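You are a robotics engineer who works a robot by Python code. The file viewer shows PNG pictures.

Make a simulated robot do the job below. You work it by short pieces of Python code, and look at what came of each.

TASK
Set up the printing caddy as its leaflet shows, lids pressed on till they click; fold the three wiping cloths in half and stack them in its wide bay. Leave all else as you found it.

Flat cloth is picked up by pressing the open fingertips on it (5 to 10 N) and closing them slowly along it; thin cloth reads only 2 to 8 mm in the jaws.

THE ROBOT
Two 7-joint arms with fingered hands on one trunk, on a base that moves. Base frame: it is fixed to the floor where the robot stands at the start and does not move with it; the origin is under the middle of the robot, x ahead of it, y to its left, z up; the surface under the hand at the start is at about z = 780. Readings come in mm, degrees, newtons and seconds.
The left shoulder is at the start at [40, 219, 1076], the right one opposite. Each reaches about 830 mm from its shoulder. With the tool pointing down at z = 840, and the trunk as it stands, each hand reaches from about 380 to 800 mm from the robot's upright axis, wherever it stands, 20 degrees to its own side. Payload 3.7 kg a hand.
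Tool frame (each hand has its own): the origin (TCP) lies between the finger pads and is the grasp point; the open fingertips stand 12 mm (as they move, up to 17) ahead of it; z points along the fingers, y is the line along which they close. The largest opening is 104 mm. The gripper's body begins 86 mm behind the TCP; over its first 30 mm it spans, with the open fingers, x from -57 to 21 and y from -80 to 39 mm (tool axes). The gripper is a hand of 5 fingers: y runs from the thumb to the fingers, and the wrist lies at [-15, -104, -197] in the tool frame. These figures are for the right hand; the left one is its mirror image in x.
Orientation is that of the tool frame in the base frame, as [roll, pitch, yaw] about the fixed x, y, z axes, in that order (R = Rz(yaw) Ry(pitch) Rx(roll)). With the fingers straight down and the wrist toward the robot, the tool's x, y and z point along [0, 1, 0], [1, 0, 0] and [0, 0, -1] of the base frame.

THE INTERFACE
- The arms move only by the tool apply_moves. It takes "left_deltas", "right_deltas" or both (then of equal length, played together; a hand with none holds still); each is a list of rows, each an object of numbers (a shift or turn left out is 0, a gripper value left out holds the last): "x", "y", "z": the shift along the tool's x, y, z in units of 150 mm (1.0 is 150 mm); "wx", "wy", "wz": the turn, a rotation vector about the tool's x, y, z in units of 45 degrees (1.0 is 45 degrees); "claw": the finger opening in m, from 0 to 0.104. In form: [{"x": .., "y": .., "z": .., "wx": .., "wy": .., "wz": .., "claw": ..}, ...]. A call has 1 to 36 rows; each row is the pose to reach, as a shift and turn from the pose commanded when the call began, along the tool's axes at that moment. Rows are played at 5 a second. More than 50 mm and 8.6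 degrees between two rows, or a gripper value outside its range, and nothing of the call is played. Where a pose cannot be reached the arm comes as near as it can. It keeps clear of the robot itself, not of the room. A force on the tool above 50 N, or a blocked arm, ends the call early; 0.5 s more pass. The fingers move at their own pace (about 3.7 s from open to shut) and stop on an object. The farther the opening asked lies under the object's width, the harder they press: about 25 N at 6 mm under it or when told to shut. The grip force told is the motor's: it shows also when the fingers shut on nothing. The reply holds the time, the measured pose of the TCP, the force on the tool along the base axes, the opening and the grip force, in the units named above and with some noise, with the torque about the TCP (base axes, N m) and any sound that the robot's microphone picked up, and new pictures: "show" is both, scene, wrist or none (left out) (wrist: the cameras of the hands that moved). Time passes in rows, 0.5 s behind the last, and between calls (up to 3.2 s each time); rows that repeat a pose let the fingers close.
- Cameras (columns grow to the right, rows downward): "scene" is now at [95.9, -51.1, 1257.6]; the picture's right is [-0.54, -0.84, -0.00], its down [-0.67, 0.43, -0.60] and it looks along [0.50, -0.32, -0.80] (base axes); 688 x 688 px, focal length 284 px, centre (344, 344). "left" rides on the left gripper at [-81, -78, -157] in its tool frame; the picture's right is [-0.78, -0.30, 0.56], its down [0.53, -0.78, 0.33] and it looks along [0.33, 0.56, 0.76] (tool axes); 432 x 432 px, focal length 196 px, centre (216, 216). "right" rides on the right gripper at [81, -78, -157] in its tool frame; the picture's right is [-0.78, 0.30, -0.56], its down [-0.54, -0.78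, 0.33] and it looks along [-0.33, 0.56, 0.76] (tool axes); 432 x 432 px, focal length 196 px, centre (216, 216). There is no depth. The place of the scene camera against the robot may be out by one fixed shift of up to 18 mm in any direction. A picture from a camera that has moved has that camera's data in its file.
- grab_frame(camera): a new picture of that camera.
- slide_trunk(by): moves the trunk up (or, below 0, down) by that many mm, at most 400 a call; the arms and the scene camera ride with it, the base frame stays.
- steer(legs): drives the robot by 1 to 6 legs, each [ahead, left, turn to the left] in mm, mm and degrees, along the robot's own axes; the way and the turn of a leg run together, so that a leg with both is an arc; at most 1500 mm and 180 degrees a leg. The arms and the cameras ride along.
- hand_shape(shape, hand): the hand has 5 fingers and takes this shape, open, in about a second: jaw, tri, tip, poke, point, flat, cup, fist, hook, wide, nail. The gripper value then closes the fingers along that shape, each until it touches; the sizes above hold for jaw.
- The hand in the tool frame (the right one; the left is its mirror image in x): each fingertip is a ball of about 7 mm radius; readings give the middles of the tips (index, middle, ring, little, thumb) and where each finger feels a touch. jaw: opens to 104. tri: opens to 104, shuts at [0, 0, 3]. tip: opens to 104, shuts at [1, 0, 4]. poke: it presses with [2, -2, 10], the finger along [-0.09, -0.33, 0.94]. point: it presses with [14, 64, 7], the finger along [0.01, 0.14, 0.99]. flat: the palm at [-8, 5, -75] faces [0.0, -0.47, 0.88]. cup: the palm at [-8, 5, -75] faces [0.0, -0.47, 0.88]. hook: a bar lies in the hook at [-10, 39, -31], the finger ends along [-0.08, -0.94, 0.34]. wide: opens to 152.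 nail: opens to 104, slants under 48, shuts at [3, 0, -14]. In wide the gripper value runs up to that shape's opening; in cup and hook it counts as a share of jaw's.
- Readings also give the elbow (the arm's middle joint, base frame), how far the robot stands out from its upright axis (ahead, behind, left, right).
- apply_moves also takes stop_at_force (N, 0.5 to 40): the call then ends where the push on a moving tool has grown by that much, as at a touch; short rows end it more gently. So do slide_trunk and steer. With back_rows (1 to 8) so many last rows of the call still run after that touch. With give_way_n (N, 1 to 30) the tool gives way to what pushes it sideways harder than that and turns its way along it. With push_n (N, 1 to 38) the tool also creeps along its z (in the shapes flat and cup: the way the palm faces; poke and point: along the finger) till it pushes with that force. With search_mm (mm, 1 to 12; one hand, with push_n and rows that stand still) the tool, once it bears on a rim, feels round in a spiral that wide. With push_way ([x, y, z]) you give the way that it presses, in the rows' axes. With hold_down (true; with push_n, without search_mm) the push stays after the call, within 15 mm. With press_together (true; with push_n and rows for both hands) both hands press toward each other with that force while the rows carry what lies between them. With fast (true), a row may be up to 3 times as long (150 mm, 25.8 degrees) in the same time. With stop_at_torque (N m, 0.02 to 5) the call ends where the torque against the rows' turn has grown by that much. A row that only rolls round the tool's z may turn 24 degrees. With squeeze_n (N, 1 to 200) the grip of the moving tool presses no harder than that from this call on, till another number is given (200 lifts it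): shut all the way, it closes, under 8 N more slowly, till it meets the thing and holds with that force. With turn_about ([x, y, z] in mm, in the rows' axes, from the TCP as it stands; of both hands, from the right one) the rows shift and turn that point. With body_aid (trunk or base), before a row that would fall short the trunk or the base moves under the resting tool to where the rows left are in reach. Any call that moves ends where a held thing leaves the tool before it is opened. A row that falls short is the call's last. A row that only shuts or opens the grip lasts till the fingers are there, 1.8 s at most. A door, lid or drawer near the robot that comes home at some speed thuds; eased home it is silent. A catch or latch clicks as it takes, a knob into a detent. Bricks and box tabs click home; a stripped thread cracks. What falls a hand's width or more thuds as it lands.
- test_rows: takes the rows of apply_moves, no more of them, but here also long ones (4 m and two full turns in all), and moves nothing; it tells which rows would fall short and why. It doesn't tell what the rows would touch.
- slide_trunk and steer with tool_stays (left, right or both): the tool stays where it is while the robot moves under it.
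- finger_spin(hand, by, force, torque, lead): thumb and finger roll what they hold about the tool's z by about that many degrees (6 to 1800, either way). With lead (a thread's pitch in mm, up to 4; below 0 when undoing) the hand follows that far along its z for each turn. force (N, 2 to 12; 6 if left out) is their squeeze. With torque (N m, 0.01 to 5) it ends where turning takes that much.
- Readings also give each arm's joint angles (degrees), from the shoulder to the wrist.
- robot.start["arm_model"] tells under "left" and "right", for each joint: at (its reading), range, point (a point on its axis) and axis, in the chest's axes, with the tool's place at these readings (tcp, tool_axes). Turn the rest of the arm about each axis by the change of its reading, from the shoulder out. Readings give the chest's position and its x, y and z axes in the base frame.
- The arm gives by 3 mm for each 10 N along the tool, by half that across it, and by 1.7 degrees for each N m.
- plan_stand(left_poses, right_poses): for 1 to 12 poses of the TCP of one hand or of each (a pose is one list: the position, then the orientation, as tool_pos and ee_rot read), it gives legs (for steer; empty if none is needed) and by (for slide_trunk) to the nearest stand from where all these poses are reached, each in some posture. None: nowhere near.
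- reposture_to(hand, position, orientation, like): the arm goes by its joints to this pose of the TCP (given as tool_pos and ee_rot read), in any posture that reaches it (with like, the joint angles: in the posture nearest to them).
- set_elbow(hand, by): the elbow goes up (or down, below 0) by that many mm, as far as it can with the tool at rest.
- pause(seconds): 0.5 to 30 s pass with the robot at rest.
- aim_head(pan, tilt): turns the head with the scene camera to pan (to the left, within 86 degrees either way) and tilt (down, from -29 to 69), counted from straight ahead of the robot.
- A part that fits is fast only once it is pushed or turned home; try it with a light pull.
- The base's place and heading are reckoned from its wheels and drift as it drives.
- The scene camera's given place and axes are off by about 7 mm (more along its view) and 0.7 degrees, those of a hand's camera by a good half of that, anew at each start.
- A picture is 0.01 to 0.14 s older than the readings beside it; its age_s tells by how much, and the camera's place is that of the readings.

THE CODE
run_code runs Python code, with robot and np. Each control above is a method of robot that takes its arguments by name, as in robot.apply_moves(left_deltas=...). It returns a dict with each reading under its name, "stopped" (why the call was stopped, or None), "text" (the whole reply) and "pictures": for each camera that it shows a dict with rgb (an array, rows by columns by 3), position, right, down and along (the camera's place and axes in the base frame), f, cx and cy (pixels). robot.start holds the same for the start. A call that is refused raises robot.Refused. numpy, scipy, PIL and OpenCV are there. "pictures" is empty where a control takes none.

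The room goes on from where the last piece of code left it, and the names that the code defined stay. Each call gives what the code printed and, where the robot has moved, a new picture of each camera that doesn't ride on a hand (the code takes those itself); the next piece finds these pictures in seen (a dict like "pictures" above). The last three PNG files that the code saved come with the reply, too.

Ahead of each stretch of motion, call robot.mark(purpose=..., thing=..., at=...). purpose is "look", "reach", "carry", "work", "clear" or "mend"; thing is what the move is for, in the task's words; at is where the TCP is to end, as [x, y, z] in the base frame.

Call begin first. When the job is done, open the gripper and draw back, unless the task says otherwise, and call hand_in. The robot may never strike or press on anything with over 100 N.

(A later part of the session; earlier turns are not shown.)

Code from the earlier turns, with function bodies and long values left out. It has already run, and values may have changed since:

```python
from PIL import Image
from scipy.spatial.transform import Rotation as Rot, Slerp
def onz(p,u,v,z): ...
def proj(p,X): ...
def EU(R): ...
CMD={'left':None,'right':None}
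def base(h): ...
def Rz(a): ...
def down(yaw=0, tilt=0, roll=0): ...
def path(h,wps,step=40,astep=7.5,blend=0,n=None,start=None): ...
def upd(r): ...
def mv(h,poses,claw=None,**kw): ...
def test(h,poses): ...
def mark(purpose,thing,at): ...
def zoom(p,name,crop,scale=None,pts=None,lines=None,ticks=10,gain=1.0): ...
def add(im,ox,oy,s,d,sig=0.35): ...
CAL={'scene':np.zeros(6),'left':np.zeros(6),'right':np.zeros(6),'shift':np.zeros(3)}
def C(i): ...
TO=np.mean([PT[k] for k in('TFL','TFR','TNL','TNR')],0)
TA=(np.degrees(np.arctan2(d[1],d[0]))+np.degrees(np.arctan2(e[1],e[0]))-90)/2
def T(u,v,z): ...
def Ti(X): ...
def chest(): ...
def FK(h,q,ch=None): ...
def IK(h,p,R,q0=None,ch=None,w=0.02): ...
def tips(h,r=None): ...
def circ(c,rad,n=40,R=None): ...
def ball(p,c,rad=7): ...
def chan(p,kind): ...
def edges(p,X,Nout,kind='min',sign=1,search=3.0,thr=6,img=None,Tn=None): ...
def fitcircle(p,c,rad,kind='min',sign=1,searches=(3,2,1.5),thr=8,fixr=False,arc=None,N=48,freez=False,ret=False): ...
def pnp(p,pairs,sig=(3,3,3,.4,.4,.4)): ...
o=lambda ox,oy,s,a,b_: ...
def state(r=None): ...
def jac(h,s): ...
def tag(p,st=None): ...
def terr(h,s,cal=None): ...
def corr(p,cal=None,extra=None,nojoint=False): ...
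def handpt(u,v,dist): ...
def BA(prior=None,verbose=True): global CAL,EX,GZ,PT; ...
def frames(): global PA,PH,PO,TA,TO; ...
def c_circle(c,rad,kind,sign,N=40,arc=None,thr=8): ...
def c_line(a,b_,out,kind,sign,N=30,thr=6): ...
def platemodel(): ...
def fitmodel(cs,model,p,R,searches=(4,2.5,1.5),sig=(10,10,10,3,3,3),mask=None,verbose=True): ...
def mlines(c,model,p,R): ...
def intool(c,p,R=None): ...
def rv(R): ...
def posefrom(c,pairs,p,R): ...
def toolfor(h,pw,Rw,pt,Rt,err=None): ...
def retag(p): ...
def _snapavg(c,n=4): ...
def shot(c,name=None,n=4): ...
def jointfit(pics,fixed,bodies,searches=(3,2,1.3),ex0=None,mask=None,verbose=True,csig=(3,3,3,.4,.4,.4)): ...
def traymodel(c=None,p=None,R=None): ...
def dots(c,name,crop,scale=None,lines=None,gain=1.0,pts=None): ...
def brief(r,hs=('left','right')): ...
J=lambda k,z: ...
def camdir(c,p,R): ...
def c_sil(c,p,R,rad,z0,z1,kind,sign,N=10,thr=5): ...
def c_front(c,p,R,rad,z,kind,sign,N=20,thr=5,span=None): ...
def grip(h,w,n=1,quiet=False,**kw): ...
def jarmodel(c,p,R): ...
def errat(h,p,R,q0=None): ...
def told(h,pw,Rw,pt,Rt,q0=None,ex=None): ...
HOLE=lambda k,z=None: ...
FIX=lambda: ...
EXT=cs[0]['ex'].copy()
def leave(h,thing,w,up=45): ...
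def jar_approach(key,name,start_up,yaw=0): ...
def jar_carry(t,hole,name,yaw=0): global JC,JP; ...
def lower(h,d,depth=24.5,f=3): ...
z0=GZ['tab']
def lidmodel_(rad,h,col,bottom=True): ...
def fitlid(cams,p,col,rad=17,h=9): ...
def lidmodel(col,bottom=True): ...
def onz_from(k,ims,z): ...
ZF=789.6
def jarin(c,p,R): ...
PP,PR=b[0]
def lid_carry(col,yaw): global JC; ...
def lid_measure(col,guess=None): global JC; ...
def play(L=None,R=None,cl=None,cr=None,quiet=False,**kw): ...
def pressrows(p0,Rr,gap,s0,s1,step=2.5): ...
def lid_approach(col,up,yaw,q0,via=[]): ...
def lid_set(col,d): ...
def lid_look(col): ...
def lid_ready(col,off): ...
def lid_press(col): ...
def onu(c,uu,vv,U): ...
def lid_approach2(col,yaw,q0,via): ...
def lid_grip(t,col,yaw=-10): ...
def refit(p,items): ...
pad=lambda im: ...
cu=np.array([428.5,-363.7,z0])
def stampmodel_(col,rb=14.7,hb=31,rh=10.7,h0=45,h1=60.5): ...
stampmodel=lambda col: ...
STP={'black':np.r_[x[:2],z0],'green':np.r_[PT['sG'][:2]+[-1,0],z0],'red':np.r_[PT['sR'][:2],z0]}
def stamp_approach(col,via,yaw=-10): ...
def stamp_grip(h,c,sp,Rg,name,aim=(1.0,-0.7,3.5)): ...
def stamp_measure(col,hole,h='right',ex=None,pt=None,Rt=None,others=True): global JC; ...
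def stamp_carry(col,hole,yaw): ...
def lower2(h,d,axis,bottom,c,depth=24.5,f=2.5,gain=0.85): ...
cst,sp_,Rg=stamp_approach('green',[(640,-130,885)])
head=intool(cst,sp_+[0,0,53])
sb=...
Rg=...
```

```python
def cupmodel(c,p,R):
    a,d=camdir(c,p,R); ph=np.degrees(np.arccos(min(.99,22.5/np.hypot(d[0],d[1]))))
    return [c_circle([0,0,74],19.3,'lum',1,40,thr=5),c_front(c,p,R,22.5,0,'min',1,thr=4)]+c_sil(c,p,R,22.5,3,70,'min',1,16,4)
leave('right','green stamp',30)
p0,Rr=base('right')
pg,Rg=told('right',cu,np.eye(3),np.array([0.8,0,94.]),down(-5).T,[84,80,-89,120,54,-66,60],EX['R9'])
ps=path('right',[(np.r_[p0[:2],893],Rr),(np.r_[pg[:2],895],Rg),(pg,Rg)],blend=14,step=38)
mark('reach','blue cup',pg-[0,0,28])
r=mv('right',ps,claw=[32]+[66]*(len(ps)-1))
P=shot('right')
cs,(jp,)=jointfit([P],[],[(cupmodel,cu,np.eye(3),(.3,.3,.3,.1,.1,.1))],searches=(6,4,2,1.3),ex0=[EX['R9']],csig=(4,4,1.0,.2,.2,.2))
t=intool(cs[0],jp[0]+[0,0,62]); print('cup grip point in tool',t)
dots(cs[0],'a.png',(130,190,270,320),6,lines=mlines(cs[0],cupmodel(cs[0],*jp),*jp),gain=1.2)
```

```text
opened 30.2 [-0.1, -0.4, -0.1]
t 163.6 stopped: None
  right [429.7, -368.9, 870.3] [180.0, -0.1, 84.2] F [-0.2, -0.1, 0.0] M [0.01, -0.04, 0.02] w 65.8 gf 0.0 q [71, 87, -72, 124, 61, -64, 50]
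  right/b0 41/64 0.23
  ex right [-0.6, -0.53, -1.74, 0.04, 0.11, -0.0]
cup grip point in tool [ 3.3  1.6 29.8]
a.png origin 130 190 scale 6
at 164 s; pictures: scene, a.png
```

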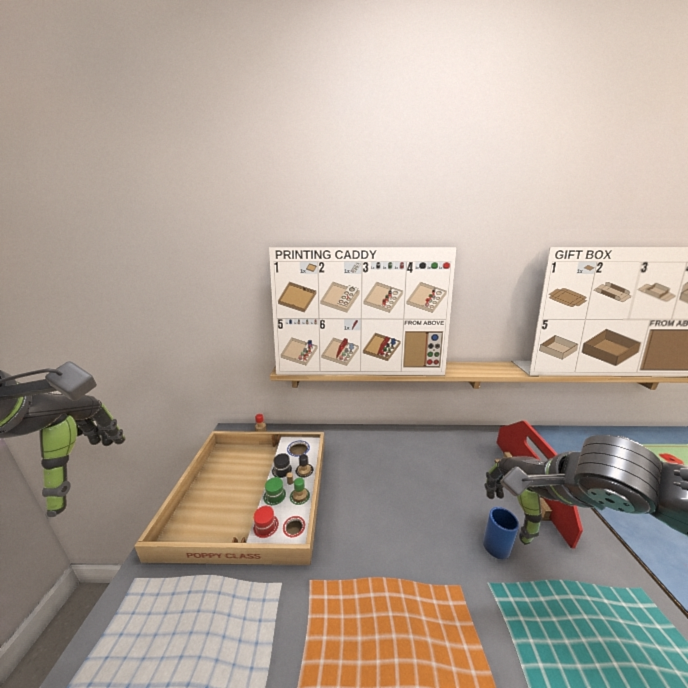

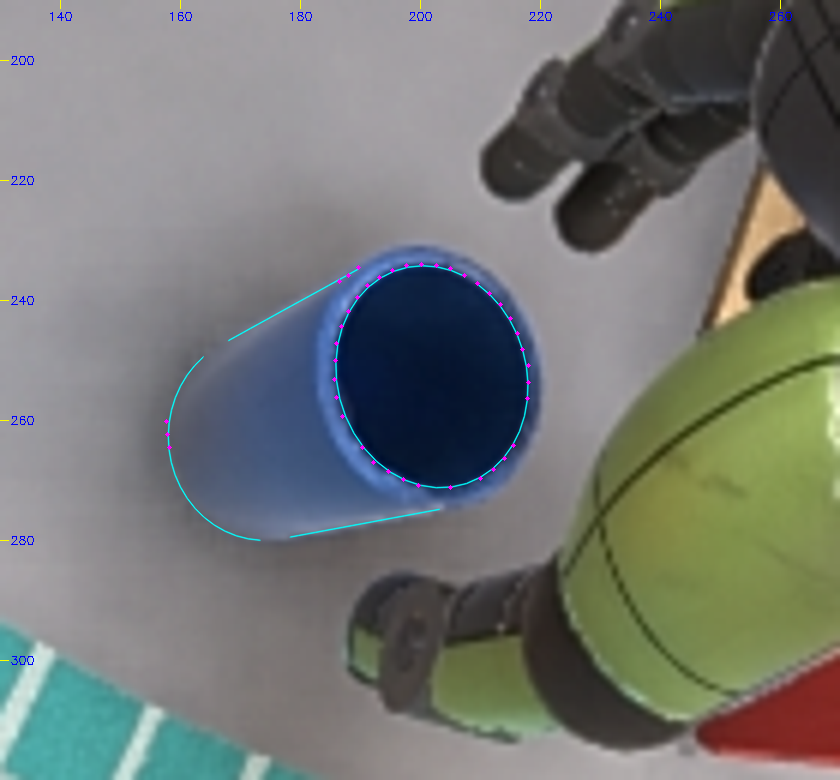

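```python
p0,Rr=base('right'); g=p0+Rr@(t-np.array([1.2,-0.7,3.5]))
mark('reach','blue cup',g)
mv('right',path('right',[(g,Rr)],step=14),claw=[62,56],quiet=True)
r=grip('right',0,squeeze_n=8)
if r['right_grasp_force']<4: r=grip('right',0,squeeze_n=8)
assert r['right_grasp_force']>4 and r['right_gripper_width']>32
p0,Rr=base('right'); pt=np.array([1.2,-0.9,65.5])
pg,Rg=told('right',HOLE('hB',PP[2]+8),Rz(0),pt,down(0).T,[88,2,-88,40,56,-70,61],EXT*[.9,.9,1,1,.9,1])
ps=path('right',[(np.r_[p0[:2],885],Rr),(T(80,-200,902),Rg),(T(94,-120,902),Rg),(np.r_[pg[:2],898],Rg),(pg,Rg)],blend=12,step=35)
mark('carry','blue cup',pg-[0,0,32])
mv('right',ps)
P=shot('right'); S=shot('scene'); L=shot('left'); c=corr(P,CAL,EXT)
cs,(jp,)=jointfit([P],FIX(),[(cupmodel,c['tp']+c['tR']@pt,c['tR']@down(0).T,(4,4,1.5,3,3,.1))],searches=(4,3,2,1.3),ex0=[EXT])
print('cup-hole',jp[0]-HOLE('hB'),jp[1][:,2].round(3).tolist(),'in tool',intool(cs[0],jp[0]))
cs,(jp2,pl)=jointfit([P,S,L],FIX()[:1],[(cupmodel,jp[0],jp[1],(4,4,1.5,3,3,.1)),(platemodel(),PP,PR,(1,1,.3,.1,.1,.3))],ex0=[cs[0]['ex'],JC[1]['ex'],JC[2]['ex']])
hw=pl[0]+pl[1]@[PH['hB'][0],PH['hB'][1],0]; print('cup-hole',jp2[0]-hw,jp2[1][:,2].round(3).tolist(),'plate',Ti(pl[0]))
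ims=[]
for c in cs:
    u=proj(c,jp2[0]+[0,0,25]); w=48 if c['cam']=='right' else 28
    ims.append(zoom(c,None,(u[0]-w,u[1]-w,u[0]+w,u[1]+w),440/(2*w),lines=mlines(c,cupmodel(c,*jp2),*jp2),gain=1.2,ticks=0)[:430,:430])
Image.fromarray(np.hstack(ims)).save('a.png'); JC=cs
```

```text
t 166.4 stopped: None
  right [432.5, -365.1, 844.2] [179.9, 0.0, 84.2] F [-0.1, -0.3, 0.4] M [0.04, -0.03, 0.04] w 38.2 gf 8.5 q [68, 85, -74, 124, 56, -61, 52]
  > right_mean force: [-0.1, -0.32, 0.37]
  > right_touch: [[6.6, 22.1, 4.1], [-6.3, 22.2, 4.2], -, -, [1.2, -23.2, 2.5]]
t 170.7 stopped: None
  right [712.2, -10.0, 885.1] [179.5, 0.7, 89.7] F [0.0, -0.3, -0.3] M [0.05, -0.01, 0.03] w 38.1 gf 7.5 q [88, -4, -80, 33, 56, -64, 41]
  > right_touch: [[6.9, 21.0, 4.2], [-7.2, 21.5, 3.8], -, -, [1.2, -24.1, 3.0]]
  right/b0 139/147 0.15; right/b1 132/136 0.16; right/b2 45/56 0.19
  ex right [2.71, 2.49, -0.45, 0.15, 0.28, 0.15]
cup-hole [-3.6  3.6  9.8] [0.003, -0.005, 1.0] in tool [ 1.8 -3.1 64.1]
  right/b0 140/149 0.16; right/b1 42/55 0.20; right/b2 133/136 0.18; scene/b0 398/429 0.21; scene/b1 34/52 0.25; scene/b2 217/230 0.20; left/b0 338/345 0.15; left/b1 24/43 0.22; left/b2 181/184 0.20
  ex right [3.19, 2.74, -0.45, 0.07, 0.36, 0.18]
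  ex scene [1.96, 2.35, -0.02, -0.08, 0.0, 0.07]
  ex left [1.75, 3.23, -2.1, -0.27, -0.09, 0.04]
cup-hole [-2.9  3.2  7.6] [0.009, -0.007, 1.0] plate [  0.1 -89.1 814.3]
at 171 s; pictures: scene, a.png
```

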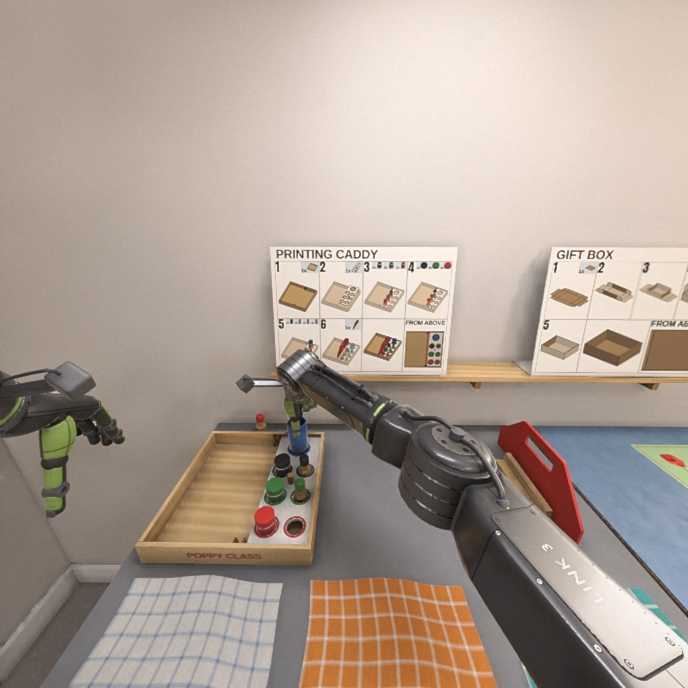

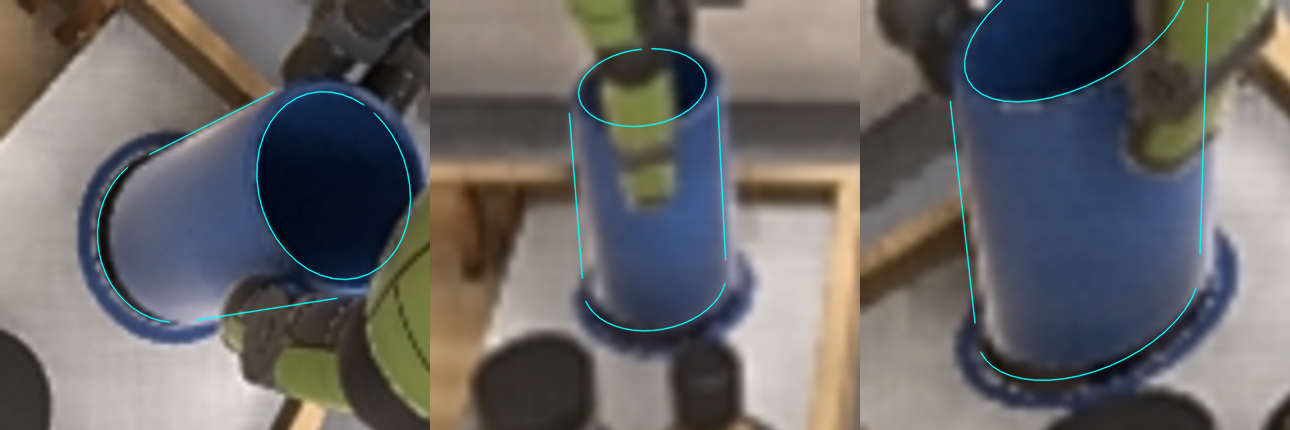

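```python
for rb in(22.5,21.5):
    def cupmodel2(c,p,R):
        return [c_circle([0,0,74],19.3,'lum',1,40,thr=5),c_front(c,p,R,rb,0,'lum',-1,30,thr=6,span=50)]+c_sil(c,p,R,22.5,25,70,'blue',-1,10,4)
    cs,(jp3,pl)=jointfit([P,S,L],FIX()[:1],[(cupmodel2,jp2[0]+[1,-1,0],jp2[1],(4,4,1.5,3,3,.1)),(platemodel(),PP,PR,(1,1,.3,.1,.1,.3))],ex0=[c_['ex'] for c_ in JC],searches=(3,2,1.5))
    hw=pl[0]+pl[1]@[PH['hB'][0],PH['hB'][1],0]; print(rb,'cup-hole',jp3[0]-hw,jp3[1][:,2].round(3).tolist(),intool(cs[0],jp3[0]))
    ims=[]
    for c in cs:
        u=proj(c,jp3[0]+[0,0,25]); w=48 if c['cam']=='right' else 28
        ims.append(zoom(c,None,(u[0]-w,u[1]-w,u[0]+w,u[1]+w),440/(2*w),lines=mlines(c,cupmodel2(c,*jp3),*jp3),gain=1.2,ticks=0)[:430,:430])
    Image.fromarray(np.hstack(ims)).save('a%d.png'%int(rb))
    if rb==22.5: keep=(jp3[0]-hw,jp3[1][:,2],jp3[0],cs[0])
```

```text
right/b0 139/149 0.15; right/b1 57/73 0.21; right/b2 133/136 0.18; scene/b0 395/431 0.21; scene/b1 50/79 0.19; scene/b2 217/230 0.21; left/b0 338/345 0.16; left/b1 48/68 0.19; left/b2 183/185 0.20
  ex right [3.3, 2.49, -0.63, 0.18, 0.45, 0.17]
  ex scene [1.83, 2.58, -0.21, -0.11, -0.02, 0.08]
  ex left [1.8, 3.21, -2.09, -0.28, -0.07, 0.05]
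22.5 cup-hole [-1.5 -0.6  6.7] [-0.001, 0.03, 1.0] [-2.5 -1.  67.2]
  right/b0 140/149 0.16; right/b1 49/72 0.20; right/b2 133/136 0.18; scene/b0 393/431 0.21; scene/b1 51/78 0.22; scene/b2 217/230 0.21; left/b0 337/345 0.15; left/b1 49/67 0.16; left/b2 182/185 0.20
  ex right [3.31, 2.5, -0.62, 0.18, 0.46, 0.16]
  ex scene [1.83, 2.6, -0.22, -0.11, -0.02, 0.08]
  ex left [1.81, 3.2, -2.1, -0.27, -0.07, 0.05]
21.5 cup-hole [-2.4 -0.1  6.3] [0.012, 0.022, 1.0] [-2.  -1.9 67.6]
at 171 s; pictures: a22.png, a21.png
```

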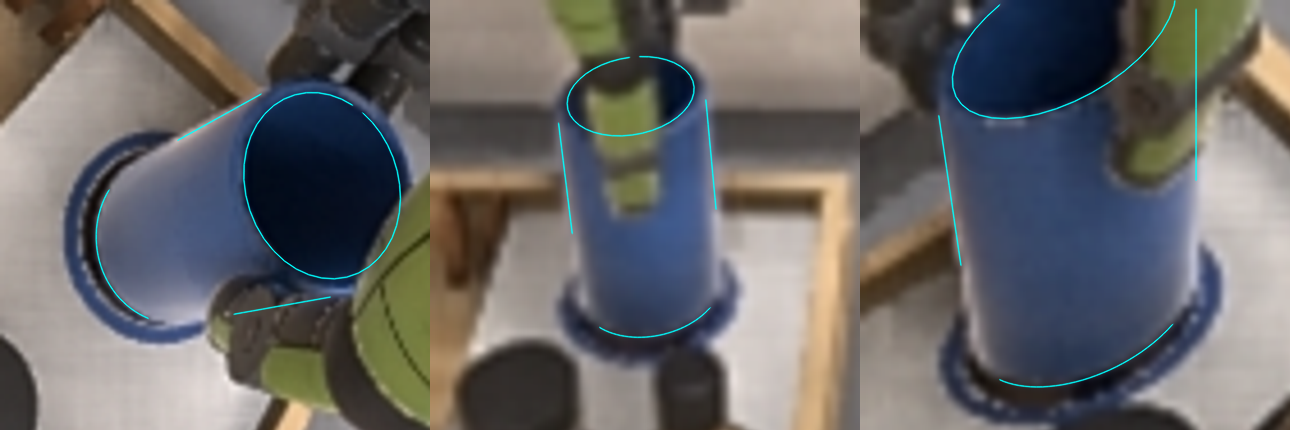

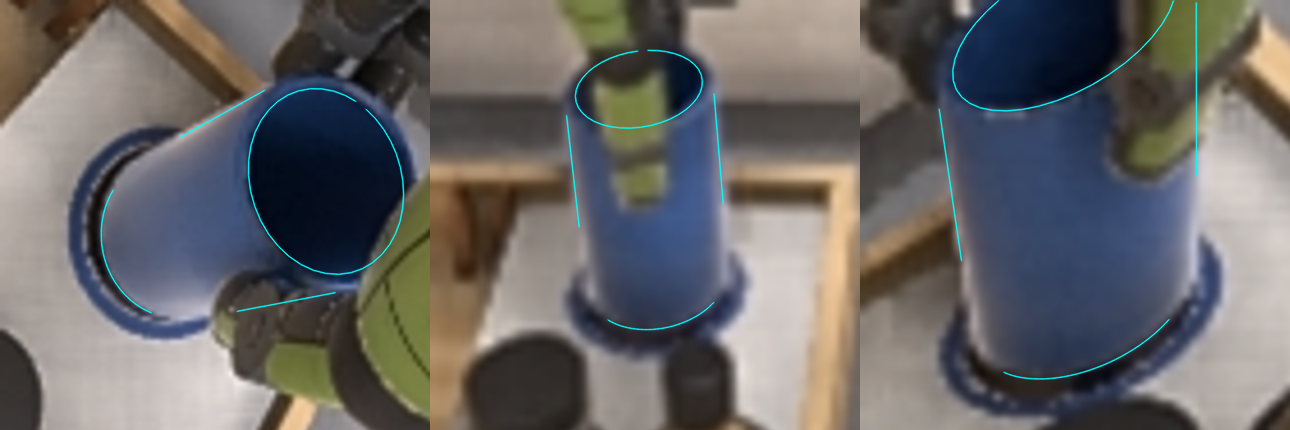

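```python
ok=lower2('right',np.array([-2.3,0.6,7.2]),[0.008,0.014,1],keep[2],keep[3],f=3)
```

```text
t 173.4 stopped: stopped in row 10 (right hand): the force on the tool changed by as much as was asked; the commanded pose now lies on the row's line, as far along as the tool got
  right [714.6, -10.8, 854.1] [179.0, -0.1, 89.8] F [-0.1, -0.3, 0.3] M [0.03, -0.02, 0.04] w 38.1 gf 7.7 q [84, -3, -80, 33, 54, -61, 42]
  > right_touch: [[5.8, 22.6, 4.5], [-7.6, 21.2, 3.5], -, -, [0.9, -22.3, 3.1]]
sank 31.0 expected 31.7
at 173 s; pictures: scene
```

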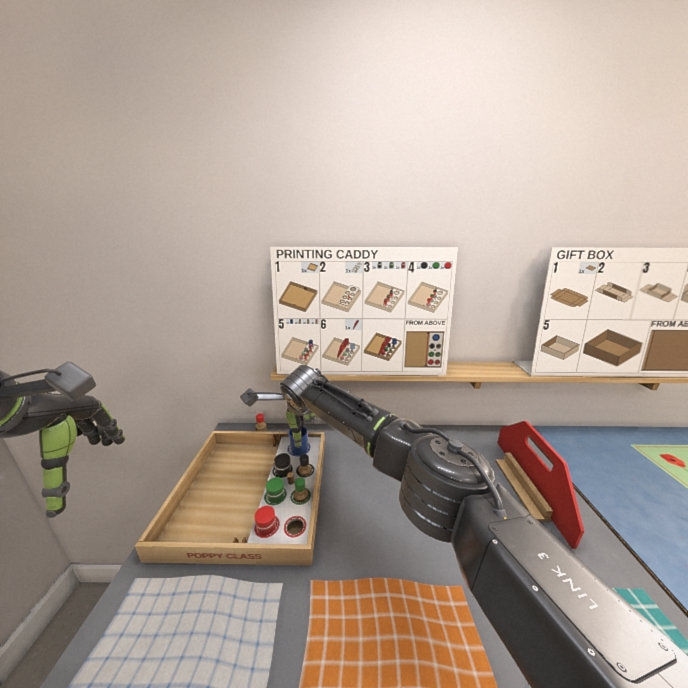

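```python
zoom(C('S0'),'a.png',(0,440,480,688),2.8,ticks=20,gain=1.5)
for uv in((250,605),(290,545),(365,512),(160,686),(495,432),(180,588)):
    print(uv,[onz(C('S0'),*uv,z).round(0).tolist() for z in(0,300,700,1100)])
print('edge',[Ti(onz(C('S0'),*uv,z0)).round(0).tolist() for uv in((0,676),(200,580),(420,478))])
for yaw,th in((-10,0),(-30,20),(-40,30),(-50,40),(20,-30)):
    R_=down(yaw,0,-th); 
    print(yaw,th,robot.plan_stand(left_poses=[[827.6,95.2,836]+EU(R_).tolist(),[827.6,95.2,860]+EU(R_).tolist()])['text'].replace('\n',' '),R_@[15,-104,-197])
```

```text
a.png origin 0 440 scale 2.8
(250, 605) [[159.0, 275.0, -0.0], [143.0, 196.0, 300.0], [122.0, 90.0, 700.0], [101.0, -16.0, 1100.0]]
(290, 545) [[234.0, 92.0, 0.0], [201.0, 56.0, 300.0], [156.0, 8.0, 700.0], [111.0, -40.0, 1100.0]]
(365, 512) [[173.0, -198.0, 0.0], [154.0, -165.0, 300.0], [128.0, -122.0, 700.0], [103.0, -78.0, 1100.0]]
(160, 686) [[133.0, 563.0, 0.0], [123.0, 415.0, 300.0], [110.0, 219.0, 700.0], [97.0, 22.0, 1100.0]]
(495, 432) [[115.0, -872.0, 0.0], [110.0, -680.0, 300.0], [102.0, -423.0, 700.0], [95.0, -166.0, 1100.0]]
(180, 588) [[327.0, 460.0, 0.0], [271.0, 337.0, 300.0], [197.0, 173.0, 700.0], [123.0, 9.0, 1100.0]]
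edge [[-452.0, 156.0, 780.0], [-450.0, -64.0, 780.0], [-452.0, -399.0, 780.0]]
-10 0 legs: [[150.0, 0.0, 0.0], [0.0, 0.0, -15.0]] by: 0.0 [-99.8  32.8 197. ]
-30 20 legs: [[225.0, 0.0, 0.0], [0.0, 0.0, -15.0]] by: 100.0 [-49.3 122.6 180. ]
-40 30 legs: [[600.0, 450.0, 0.0], [0.0, 0.0, -15.0]] by: 100.0 [ -8.  152.3 163.1]
-50 40 legs: [[600.0, 450.0, 0.0], [0.0, 0.0, -15.0]] by: 100.0 [ 39.  168.5 141.3]
20 -30 legs: [[75.0, 0.0, 0.0], [0.0, 0.0, -60.0]] by: 0.0 [ -68.5 -115.9  178.1]
at 173 s; pictures: scene, a.png
```

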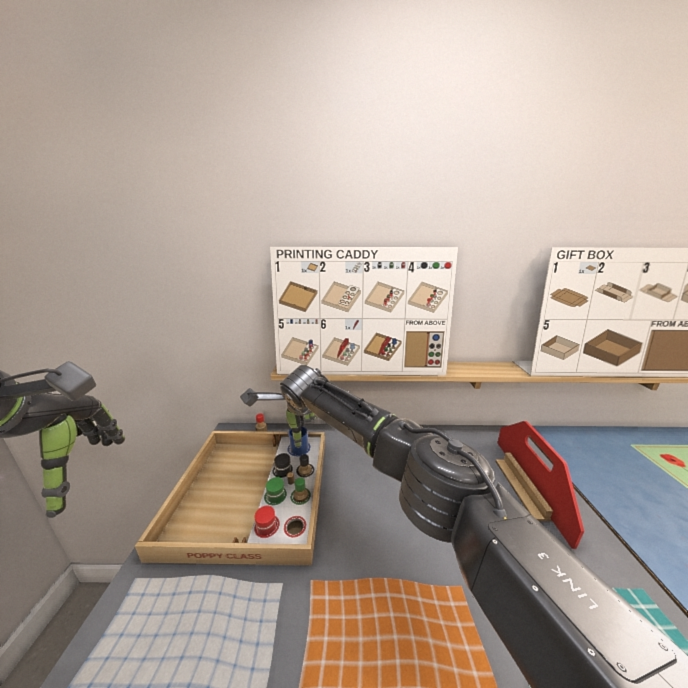

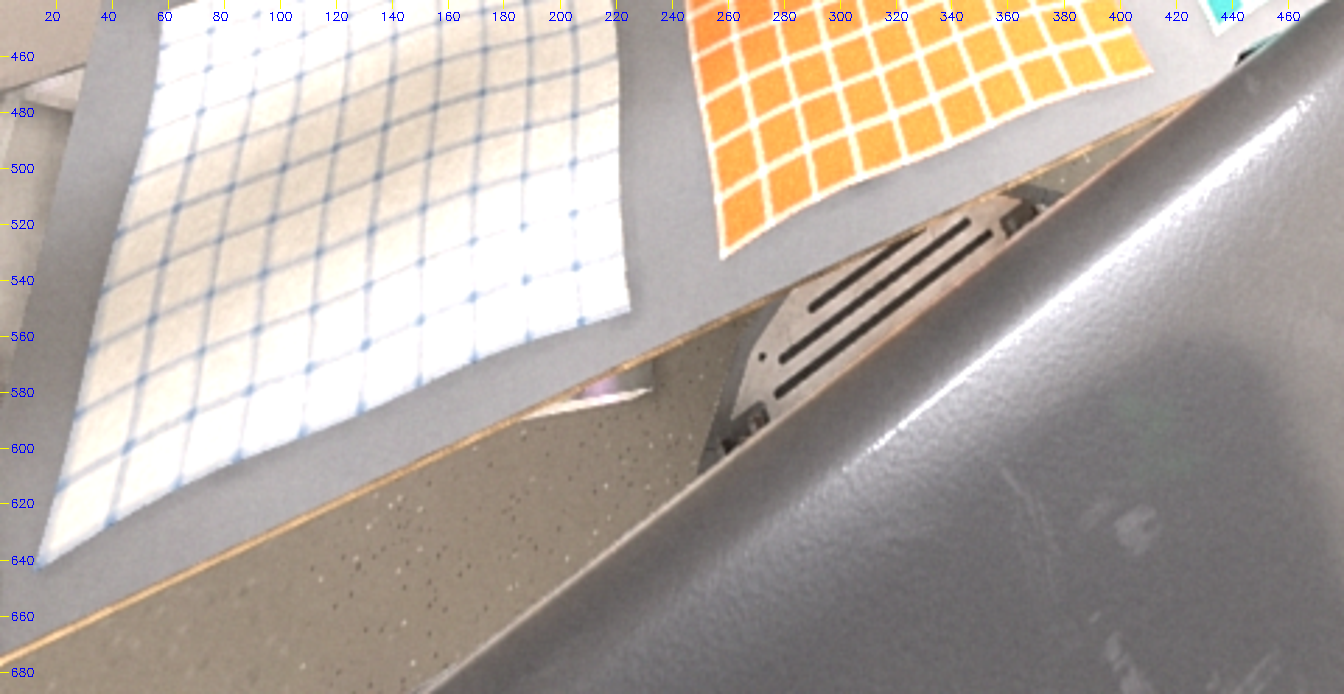

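```python
leave('right','blue cup',55,30)
p0,Rr=base('right'); tg=np.array([500,-260,985.])
ps=path('right',[(p0+[0,0,30],Rr),(T(40,-150,905),Rr),(tg,down(30))],blend=10,step=38)
mark('clear','blue cup',tg)
mv('right',ps)
def locate_tray(S=None,search=(8,5,3,2,1.3),guess=None):
    S=S or shot('scene',n=6)
    model=lambda c,p,R: traymodel(c,p,R)+[dict(m,X=m['X']@PLR.T+PLP) for m in platemodel()]
    g=guess or (TO,Rz(TA))
    cs,(b,)=jointfit([S],[],[(model,g[0],g[1],(15,15,.05,.01,.01,2))],searches=search,csig=(.3,.3,1.5,.08,.08,.02))
    return b[0],EU(b[1])[2],cs[0]
PP,PR=pl; PLP=Rz(-TA)@(PP-TO); PLR=Rz(-TA)@PR
a,b,c=locate_tray(search=(3,2,1.3)); REF=(a-TO,b-TA); print('ref',REF)
zoom(c,'a.png',(200,400,360,580),5.5,ticks=0)
mark('reach','red stamp',STP['red']+[0,0,57])
r=upd(robot.steer(legs=[[0,0,-20]])); CMD['left']=CMD['right']=None; brief(r); print(r['robot x, y, heading'])
a,b,c=locate_tray(); print(a-TO,b-TA)
dots(c,'b.png',(0,380,330,640),3.5)
```

```text
opened 55.4 [-0.2, -0.2, 0.1]
t 177.2 stopped: None
  right [497.7, -260.6, 985.4] [179.9, -0.1, 119.8] F [0.0, 0.0, 0.1] M [0.0, -0.02, 0.0] w 55.0 gf 0.2 q [87, 63, -66, 105, 87, -75, 12]
  scene/b0 602/655 0.21
  ex scene [0.0, 0.0, -0.34, -0.05, -0.01, 0.0]
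ref (array([-1.8, -2.5,  0. ]), np.float64(-0.010860730385497064))
a.png origin 200 400 scale 5.5
t 178.9 stopped: None
  left [541.1, 78.8, 1029.3] [179.8, 0.0, 69.9] F [-0.2, 0.4, -0.3] M [-0.06, -0.04, -0.02] w 103.7 gf 0.1 q [101, 61, -74, 113, 76, -88, 50]
  right [377.8, -416.6, 985.3] [-179.9, -0.1, 99.4] F [-0.3, -0.2, 0.0] M [0.02, -0.05, 0.03] w 55.0 gf 0.1 q [87, 63, -66, 105, 87, -75, 12]
[-0.7, -0.6, -20.0]
  scene/b0 518/564 0.24
  ex scene [0.0, 0.0, -0.67, -0.06, 0.0, -0.0]
[-2.6 -0.   0. ] 0.24471605576498412
b.png origin 0 380 scale 3.5
at 179 s; pictures: scene, a.png, b.png
```

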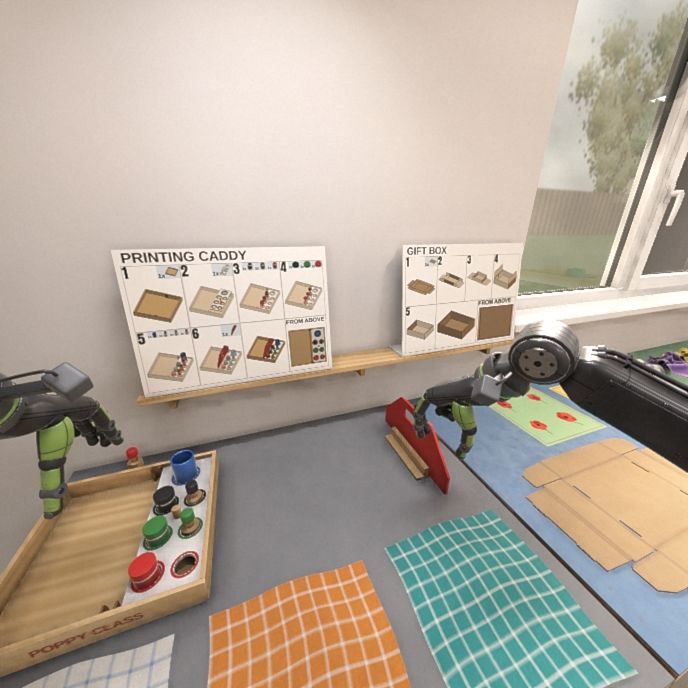

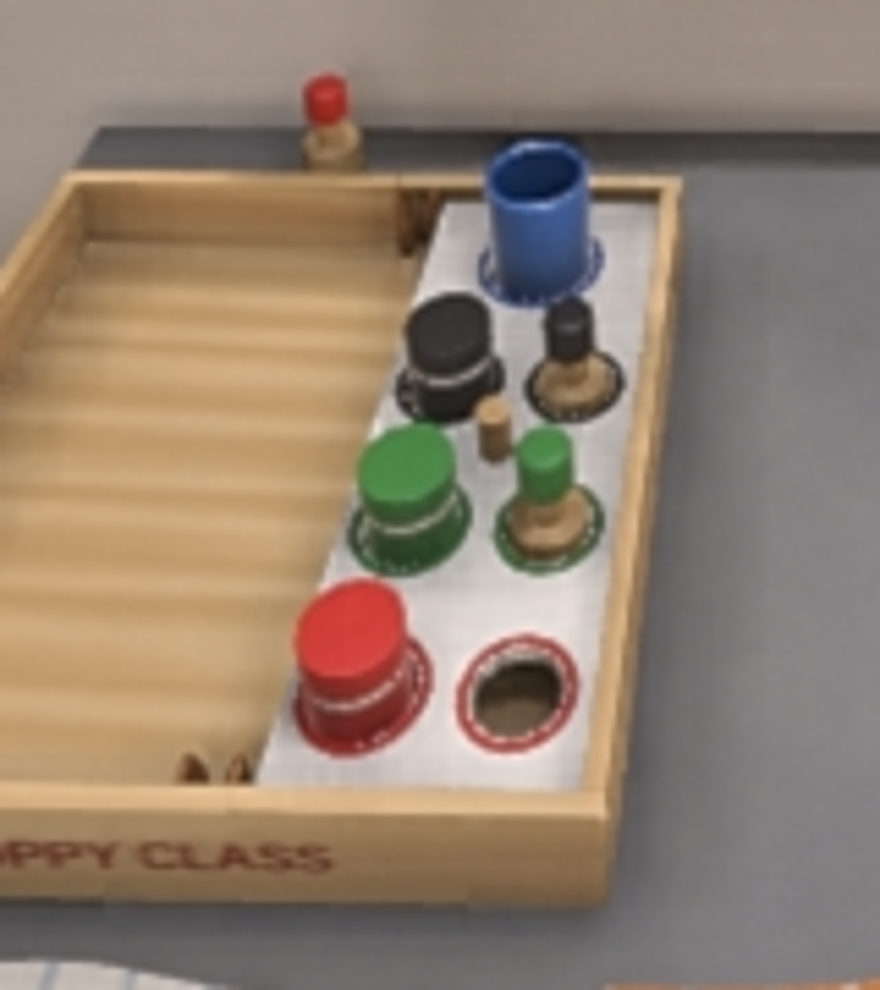

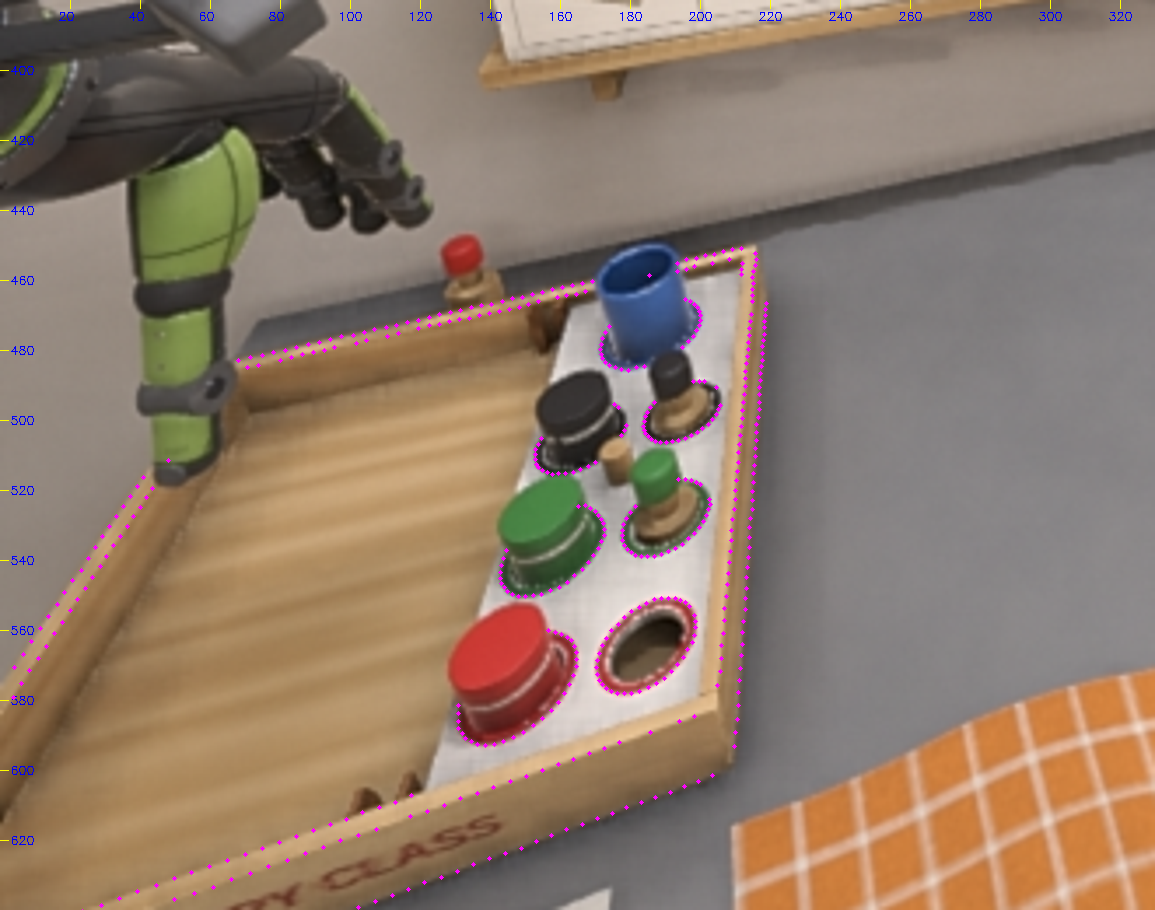

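```python
_corr=corr
def corr(p,cal=None,extra=None,nojoint=False):
    cal=dict(cal or CAL)
    if p['cam']=='scene':
        A=p['st']['left']['ch'][1]; cal['shift']=Rz(np.degrees(np.arctan2(A[1,0],A[0,0])))@cal['shift']
    return _corr(p,cal,extra,nojoint)
def reloc(apply=True,**kw):
    """move the world model into the present odometry frame"""
    global TO,TA,PP,PR
    a,b,c=locate_tray(**kw)
    A=c['st']['left']['ch'][1]; hd=np.degrees(np.arctan2(A[1,0],A[0,0]))
    a=a-Rz(hd)@REF[0]*0.7; b=b-REF[1]; print('tray shift',a-TO,round(b-TA,2))
    if apply: TO=np.r_[a[:2],TO[2]]; TA=b; PP=TO+Rz(TA)@PLP; PR=Rz(TA)@PLR
    return c
STU=Ti(STP['red']); DIV={k:Ti(PT[k]) for k in('dFar','dNear','dNb','dNs')}
TO0,TA0=TO.copy(),TA
c=reloc()
STP['red']=T(*STU)
Rw=down(TA+22,8,-10)
head=STP['red']+[0,0,53]
def told_tcp(h,p,R,q0=None,ex=None): return told(h,p,R,np.zeros(3),np.eye(3),q0,ex)
gR=head-Rw@np.array([-1,-0.7,3.0])
q0=[90,10,-80,40,60,-60,40]
hov=told_tcp('left',gR+[0,0,24],Rw,q0); grp=told_tcp('left',gR,Rw,q0); print(hov[0],IK('left',*grp,q0))
psL=path('left',[(T(70,50,900),Rw),(hov[0]+Rz(TA)@[-45,0,8],hov[1]),hov],blend=20,step=35)
Rp=Rz(-40)@Rw; plc=HOLE('hr',ZF+53)-Rp@np.array([-1,-0.7,3.0])
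test('left',psL+[grp,hov,(T(100,30,905),Rw),(T(-104,-60,915),Rp),(plc+[0,0,35],Rp),(plc,Rp)])
print(IK('left',plc,Rp,[90,40,-80,100,60,-60,40]))
pts={'mid':(9,57,-38),'mid2':(17,50,-38),'idx':(-17,45,-38),'palm':(-24,39,-86),'palm2':(58,39,-86),'cam':(-81,-78,-157),'thumb':(0,-45,-12)}
for k,v in pts.items(): print(k,Ti(gR+Rw@v),Ti(gR+[0,0,24]+Rw@v))
```

```text
scene/b0 520/563 0.24
  ex scene [0.0, -0.0, -0.59, -0.06, 0.01, -0.0]
tray shift [-3.3  3.   0. ] 0.26
[824.7  98.9 862.2] (array([ 80.1,  33.6, -80.2,  44.4,  50.9, -49.9,  58.5]), np.float64(0.010398904658022222))
every row is in reach
left fingertips at the last pose, as now bent (base frame): [[554.0, -23.0, 853.0], [562.0, -9.0, 849.0], [571.0, 6.0, 850.0], [575.0, 25.0, 866.0], [453.0, 34.0, 837.0]]
(array([ 73.1,  63.3, -82. , 126. ,  43.2, -58.2,  69.6]), np.float64(0.01158002624203063))
mid [234.9  67.8 878.7] [234.9  67.8 902.7]
mid2 [225.6  72.4 876.3] [225.6  72.4 900.3]
idx [233.6  39.4 881.5] [233.6  39.4 905.5]
palm [221.4  35.8 928.7] [221.4  35.8 952.7]
palm2 [191.2 110.7 914.5] [191.2 110.7 938.5]
cam [122.4 -54.7 991.8] [ 122.4  -54.7 1015.8]
thumb [150.5  16.7 840.9] [150.5  16.7 864.9]
at 179 s; pictures: scene
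```

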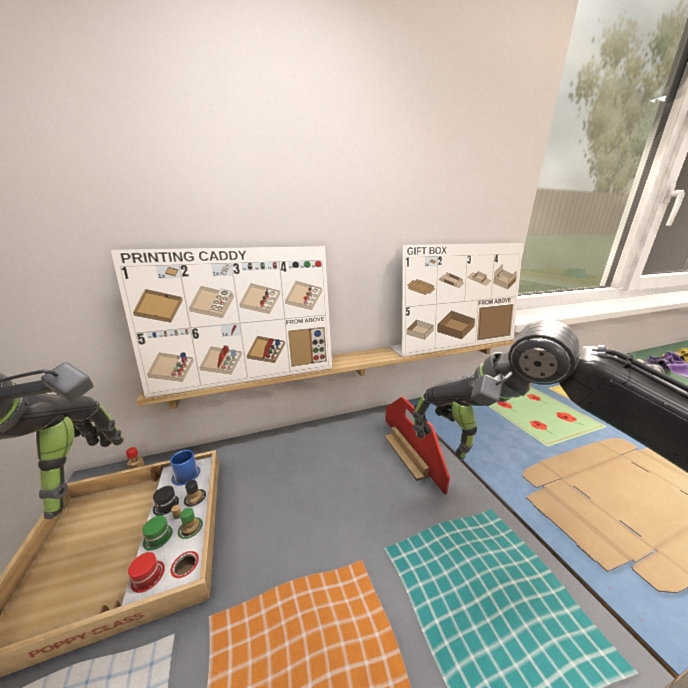

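```python
Rw=down(TA+22,7,-9); gR=head-Rw@np.array([-1,-0.7,3.0])
hov=told_tcp('left',gR+[0,0,25],Rw,q0)
mark('reach','red stamp',gR)
r=upd(robot.hand_shape(shape='tri',hand='left'))
psL=path('left',[(T(70,50,905),Rw),(hov[0]+Rz(TA)@[-18,0,3],hov[1])],blend=25,step=26)
r=mv('left',psL,claw=38); print(r['left_fingertips'])
P=shot('left')
cs,(jp,)=jointfit([P],FIX()[:1],[(stampmodel('red'),STP['red'],np.eye(3),(3,3,.3,.1,.1,.1))],searches=(6,4,2,1.3),csig=(4,4,2,.3,.3,.3))
cst=cs[0]; sp_=jp[0]; print('stamp',Ti(sp_),'head in tool',intool(cst,sp_+[0,0,53]),'tcp',Ti(cst['tp']))
wall=[proj(cst,np.array([T(U,v,z0) for v in np.linspace(-300,180,30)])) for U in(240,250)]
dots(cst,'a.png',(100,60,432,392),3,lines=mlines(cst,stampmodel('red')(cst,*jp),*jp)+wall,gain=1.2)
```

```text
t 183.5 stopped: None
  left [807.2, 101.8, 867.2] [173.0, 9.3, 101.7] F [-0.2, -0.1, -0.1] M [0.0, -0.03, 0.01] w 37.8 gf 0.1 q [83, 38, -80, 53, 52, -56, 60]
[[-9.5, 26.0, 4.1], [9.0, 26.6, 4.0], [24.9, -7.6, -54.2], [37.5, -9.4, -61.8], [-0.3, -27.0, 3.3]]
  left/b0 90/94 0.19; left/b1 77/95 0.24
  ex left [-2.16, 2.27, 0.2, -0.19, -0.12, 0.14]
stamp [195.4  34.5 779.5] head in tool [-3.3 16.  35.1] tcp [173.6  34.9 864.4]
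a.png origin 100 60 scale 3
at 184 s; pictures: scene, a.png
```

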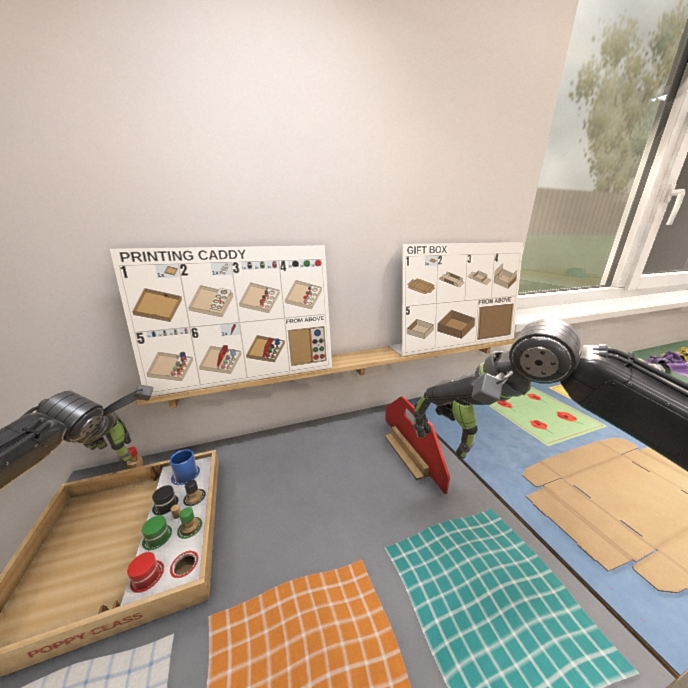

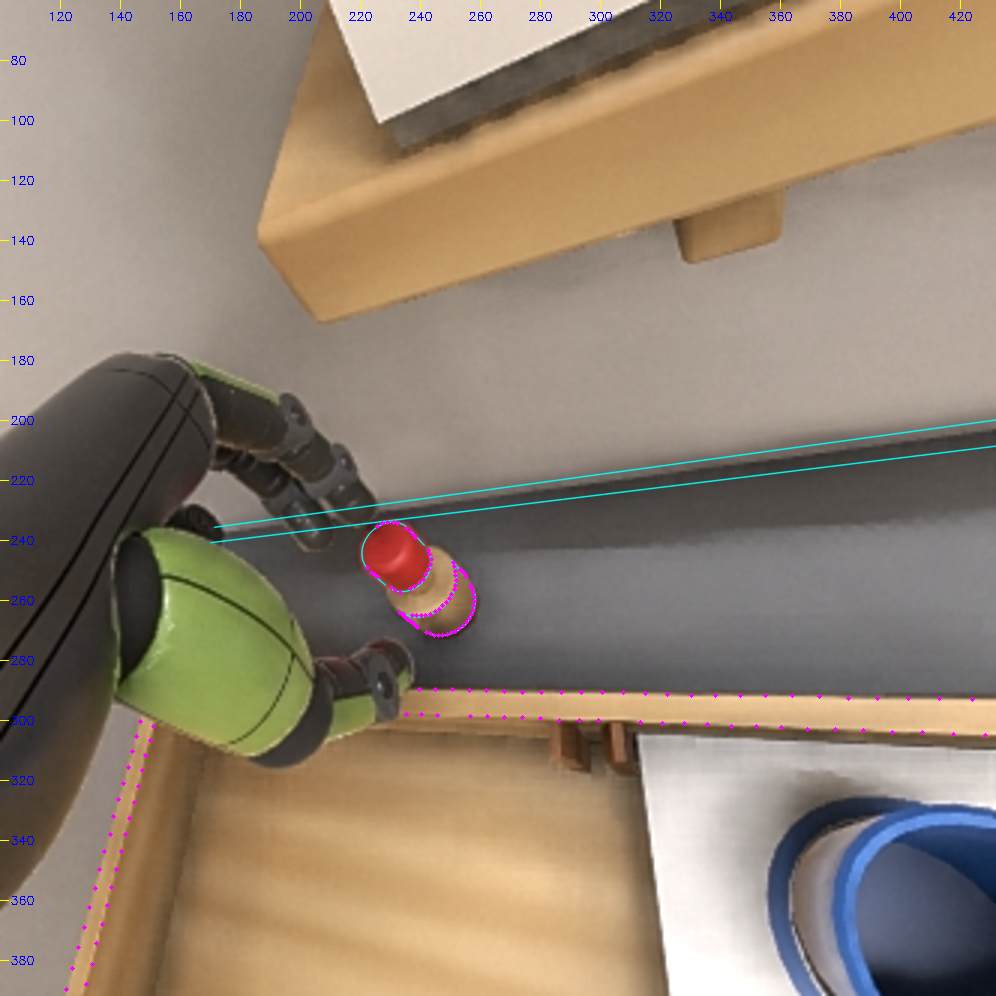

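```python
p0,Rr=base('left'); headT=intool(cst,sp_+[0,0,53]); g=p0+Rr@headT-Rr@np.array([-0.7,-0.3,3.0])
mark('reach','red stamp',g)
ps=path('left',[(g+[-2,0,22],Rr),(g,Rr)],step=9,blend=6)
r=mv('left',ps,claw=[36]*(len(ps)-2)+[33,30],stop_at_force=4)
assert r['stopped'] is None
r=grip('left',0,squeeze_n=6)
if r['left_grasp_force']<3: r=grip('left',0,squeeze_n=6)
print(r['left_fingertips'])
P=shot('left')
cs,(jp,)=jointfit([P],FIX()[:1],[(stampmodel('red'),sp_,np.eye(3),(3,3,.5,5,5,.1))],searches=(4,2,1.3),ex0=[cst['ex']])
ptS,RtS=intool(cs[0],*jp); print(ptS,jp[1][:,2].round(3).tolist(),Ti(jp[0]))
dots(cs[0],'a.png',(160,190,290,320),6,lines=mlines(cs[0],stampmodel('red')(cs[0],*jp),*jp),gain=1.2)
```

```text
t 186.3 stopped: None
  left [828.1, 99.6, 840.0] [172.9, 9.3, 101.7] F [0.1, 0.3, -0.2] M [-0.05, -0.01, -0.02] w 28.6 gf 0.1 q [82, 32, -82, 41, 55, -50, 55]
t 187.6 stopped: None
  left [827.9, 98.8, 839.0] [173.0, 9.3, 101.7] F [0.2, 0.3, 0.2] M [-0.05, 0.01, -0.03] w 15.0 gf 5.0 q [82, 32, -82, 41, 55, -50, 55]
  > left_mean force: [0.07, 0.23, 0.11]
  > left_touch: [[-6.5, 11.7, 3.8], [5.9, 9.1, 4.0], -, -, [0.6, -10.1, 3.6]]
[[-9.4, 15.8, 4.5], [9.2, 13.1, 3.9], [24.7, -7.0, -58.9], [36.2, -8.5, -64.3], [-0.7, -15.4, 2.8]]
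  left/b0 96/102 0.23; left/b1 62/73 0.18
  ex left [-1.29, 4.4, -3.0, 0.16, -0.01, 0.15]
[ 7.3 -5.2 52.9] [0.002, -0.038, 0.999] [196.5  37.8 779.6]
a.png origin 160 190 scale 6
at 188 s; pictures: scene, a.png
```

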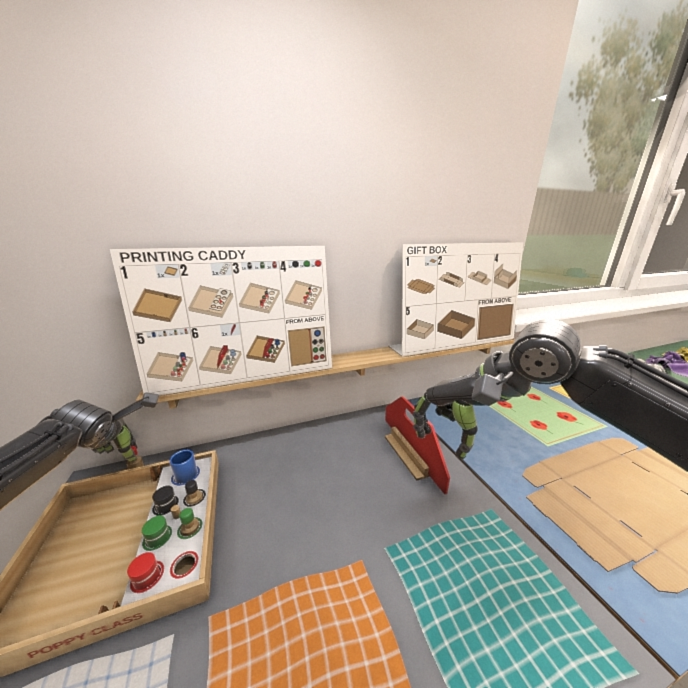

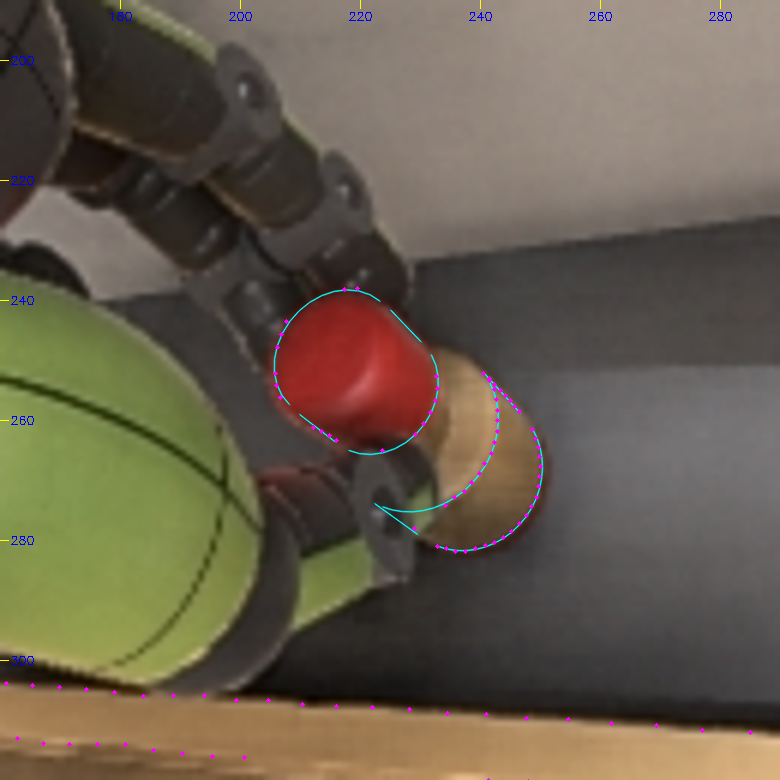

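```python
p0,Rr=base('left')
RtS_=intool(cs[0],jp[0],np.eye(3))[1]
pg,Rg=told('left',HOLE('hr',PP[2]+9),Rz(-40),ptS,RtS_,[73,63,-82,126,43,-58,70])
_,Rm_=toolfor('left',pg,Rz(-20),ptS,RtS_)
ps=path('left',[(p0+Rz(TA)@[-6,0,60],Rr),(T(100,30,908),Rr),(T(-70,-10,915),Rm_),(np.r_[pg[:2],914],Rg),(pg,Rg)],blend=10,step=30)
mark('carry','red stamp',pg-[0,0,33])
mv('left',ps)
d,Rs,sb=stamp_measure('red','hr','left',np.zeros(6),ptS,RtS,others=False)
```

```text
t 191.3 stopped: None
  left [504.1, 7.1, 878.6] [172.7, 8.9, 61.8] F [-0.3, 0.2, -0.3] M [-0.05, -0.03, 0.01] w 14.1 gf 5.6 q [81, 63, -84, 127, 50, -62, 68]
  > left_touch: [[-6.2, 10.5, 3.3], [6.1, 9.1, 3.9], -, -, [0.0, -10.5, 3.4]]
  left/b0 214/242 0.18; left/b1 64/113 0.31; left/b2 55/69 0.18
  ex left [0.32, 3.33, -1.82, -0.16, 0.2, 0.17]
stamp-hole [0.1 1.8 6.8] [-0.05, 0.003, 0.999] in tool [ 6.7 -4.2 52.5]
  left/b0 223/241 0.19; left/b1 56/69 0.20; left/b2 98/116 0.18; scene/b0 304/326 0.21; scene/b1 47/65 0.23; scene/b2 142/163 0.17
  ex left [0.33, 3.72, -0.78, -0.35, 0.36, 0.15]
  ex scene [2.77, 1.03, 4.33, -0.13, 0.28, 0.09]
stamp-hole [-0.8  1.6  6.4] [-0.039, 0.007, 0.999] plate [  1.1 -88.2 814.2]
at 191 s; pictures: scene, a.png
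```

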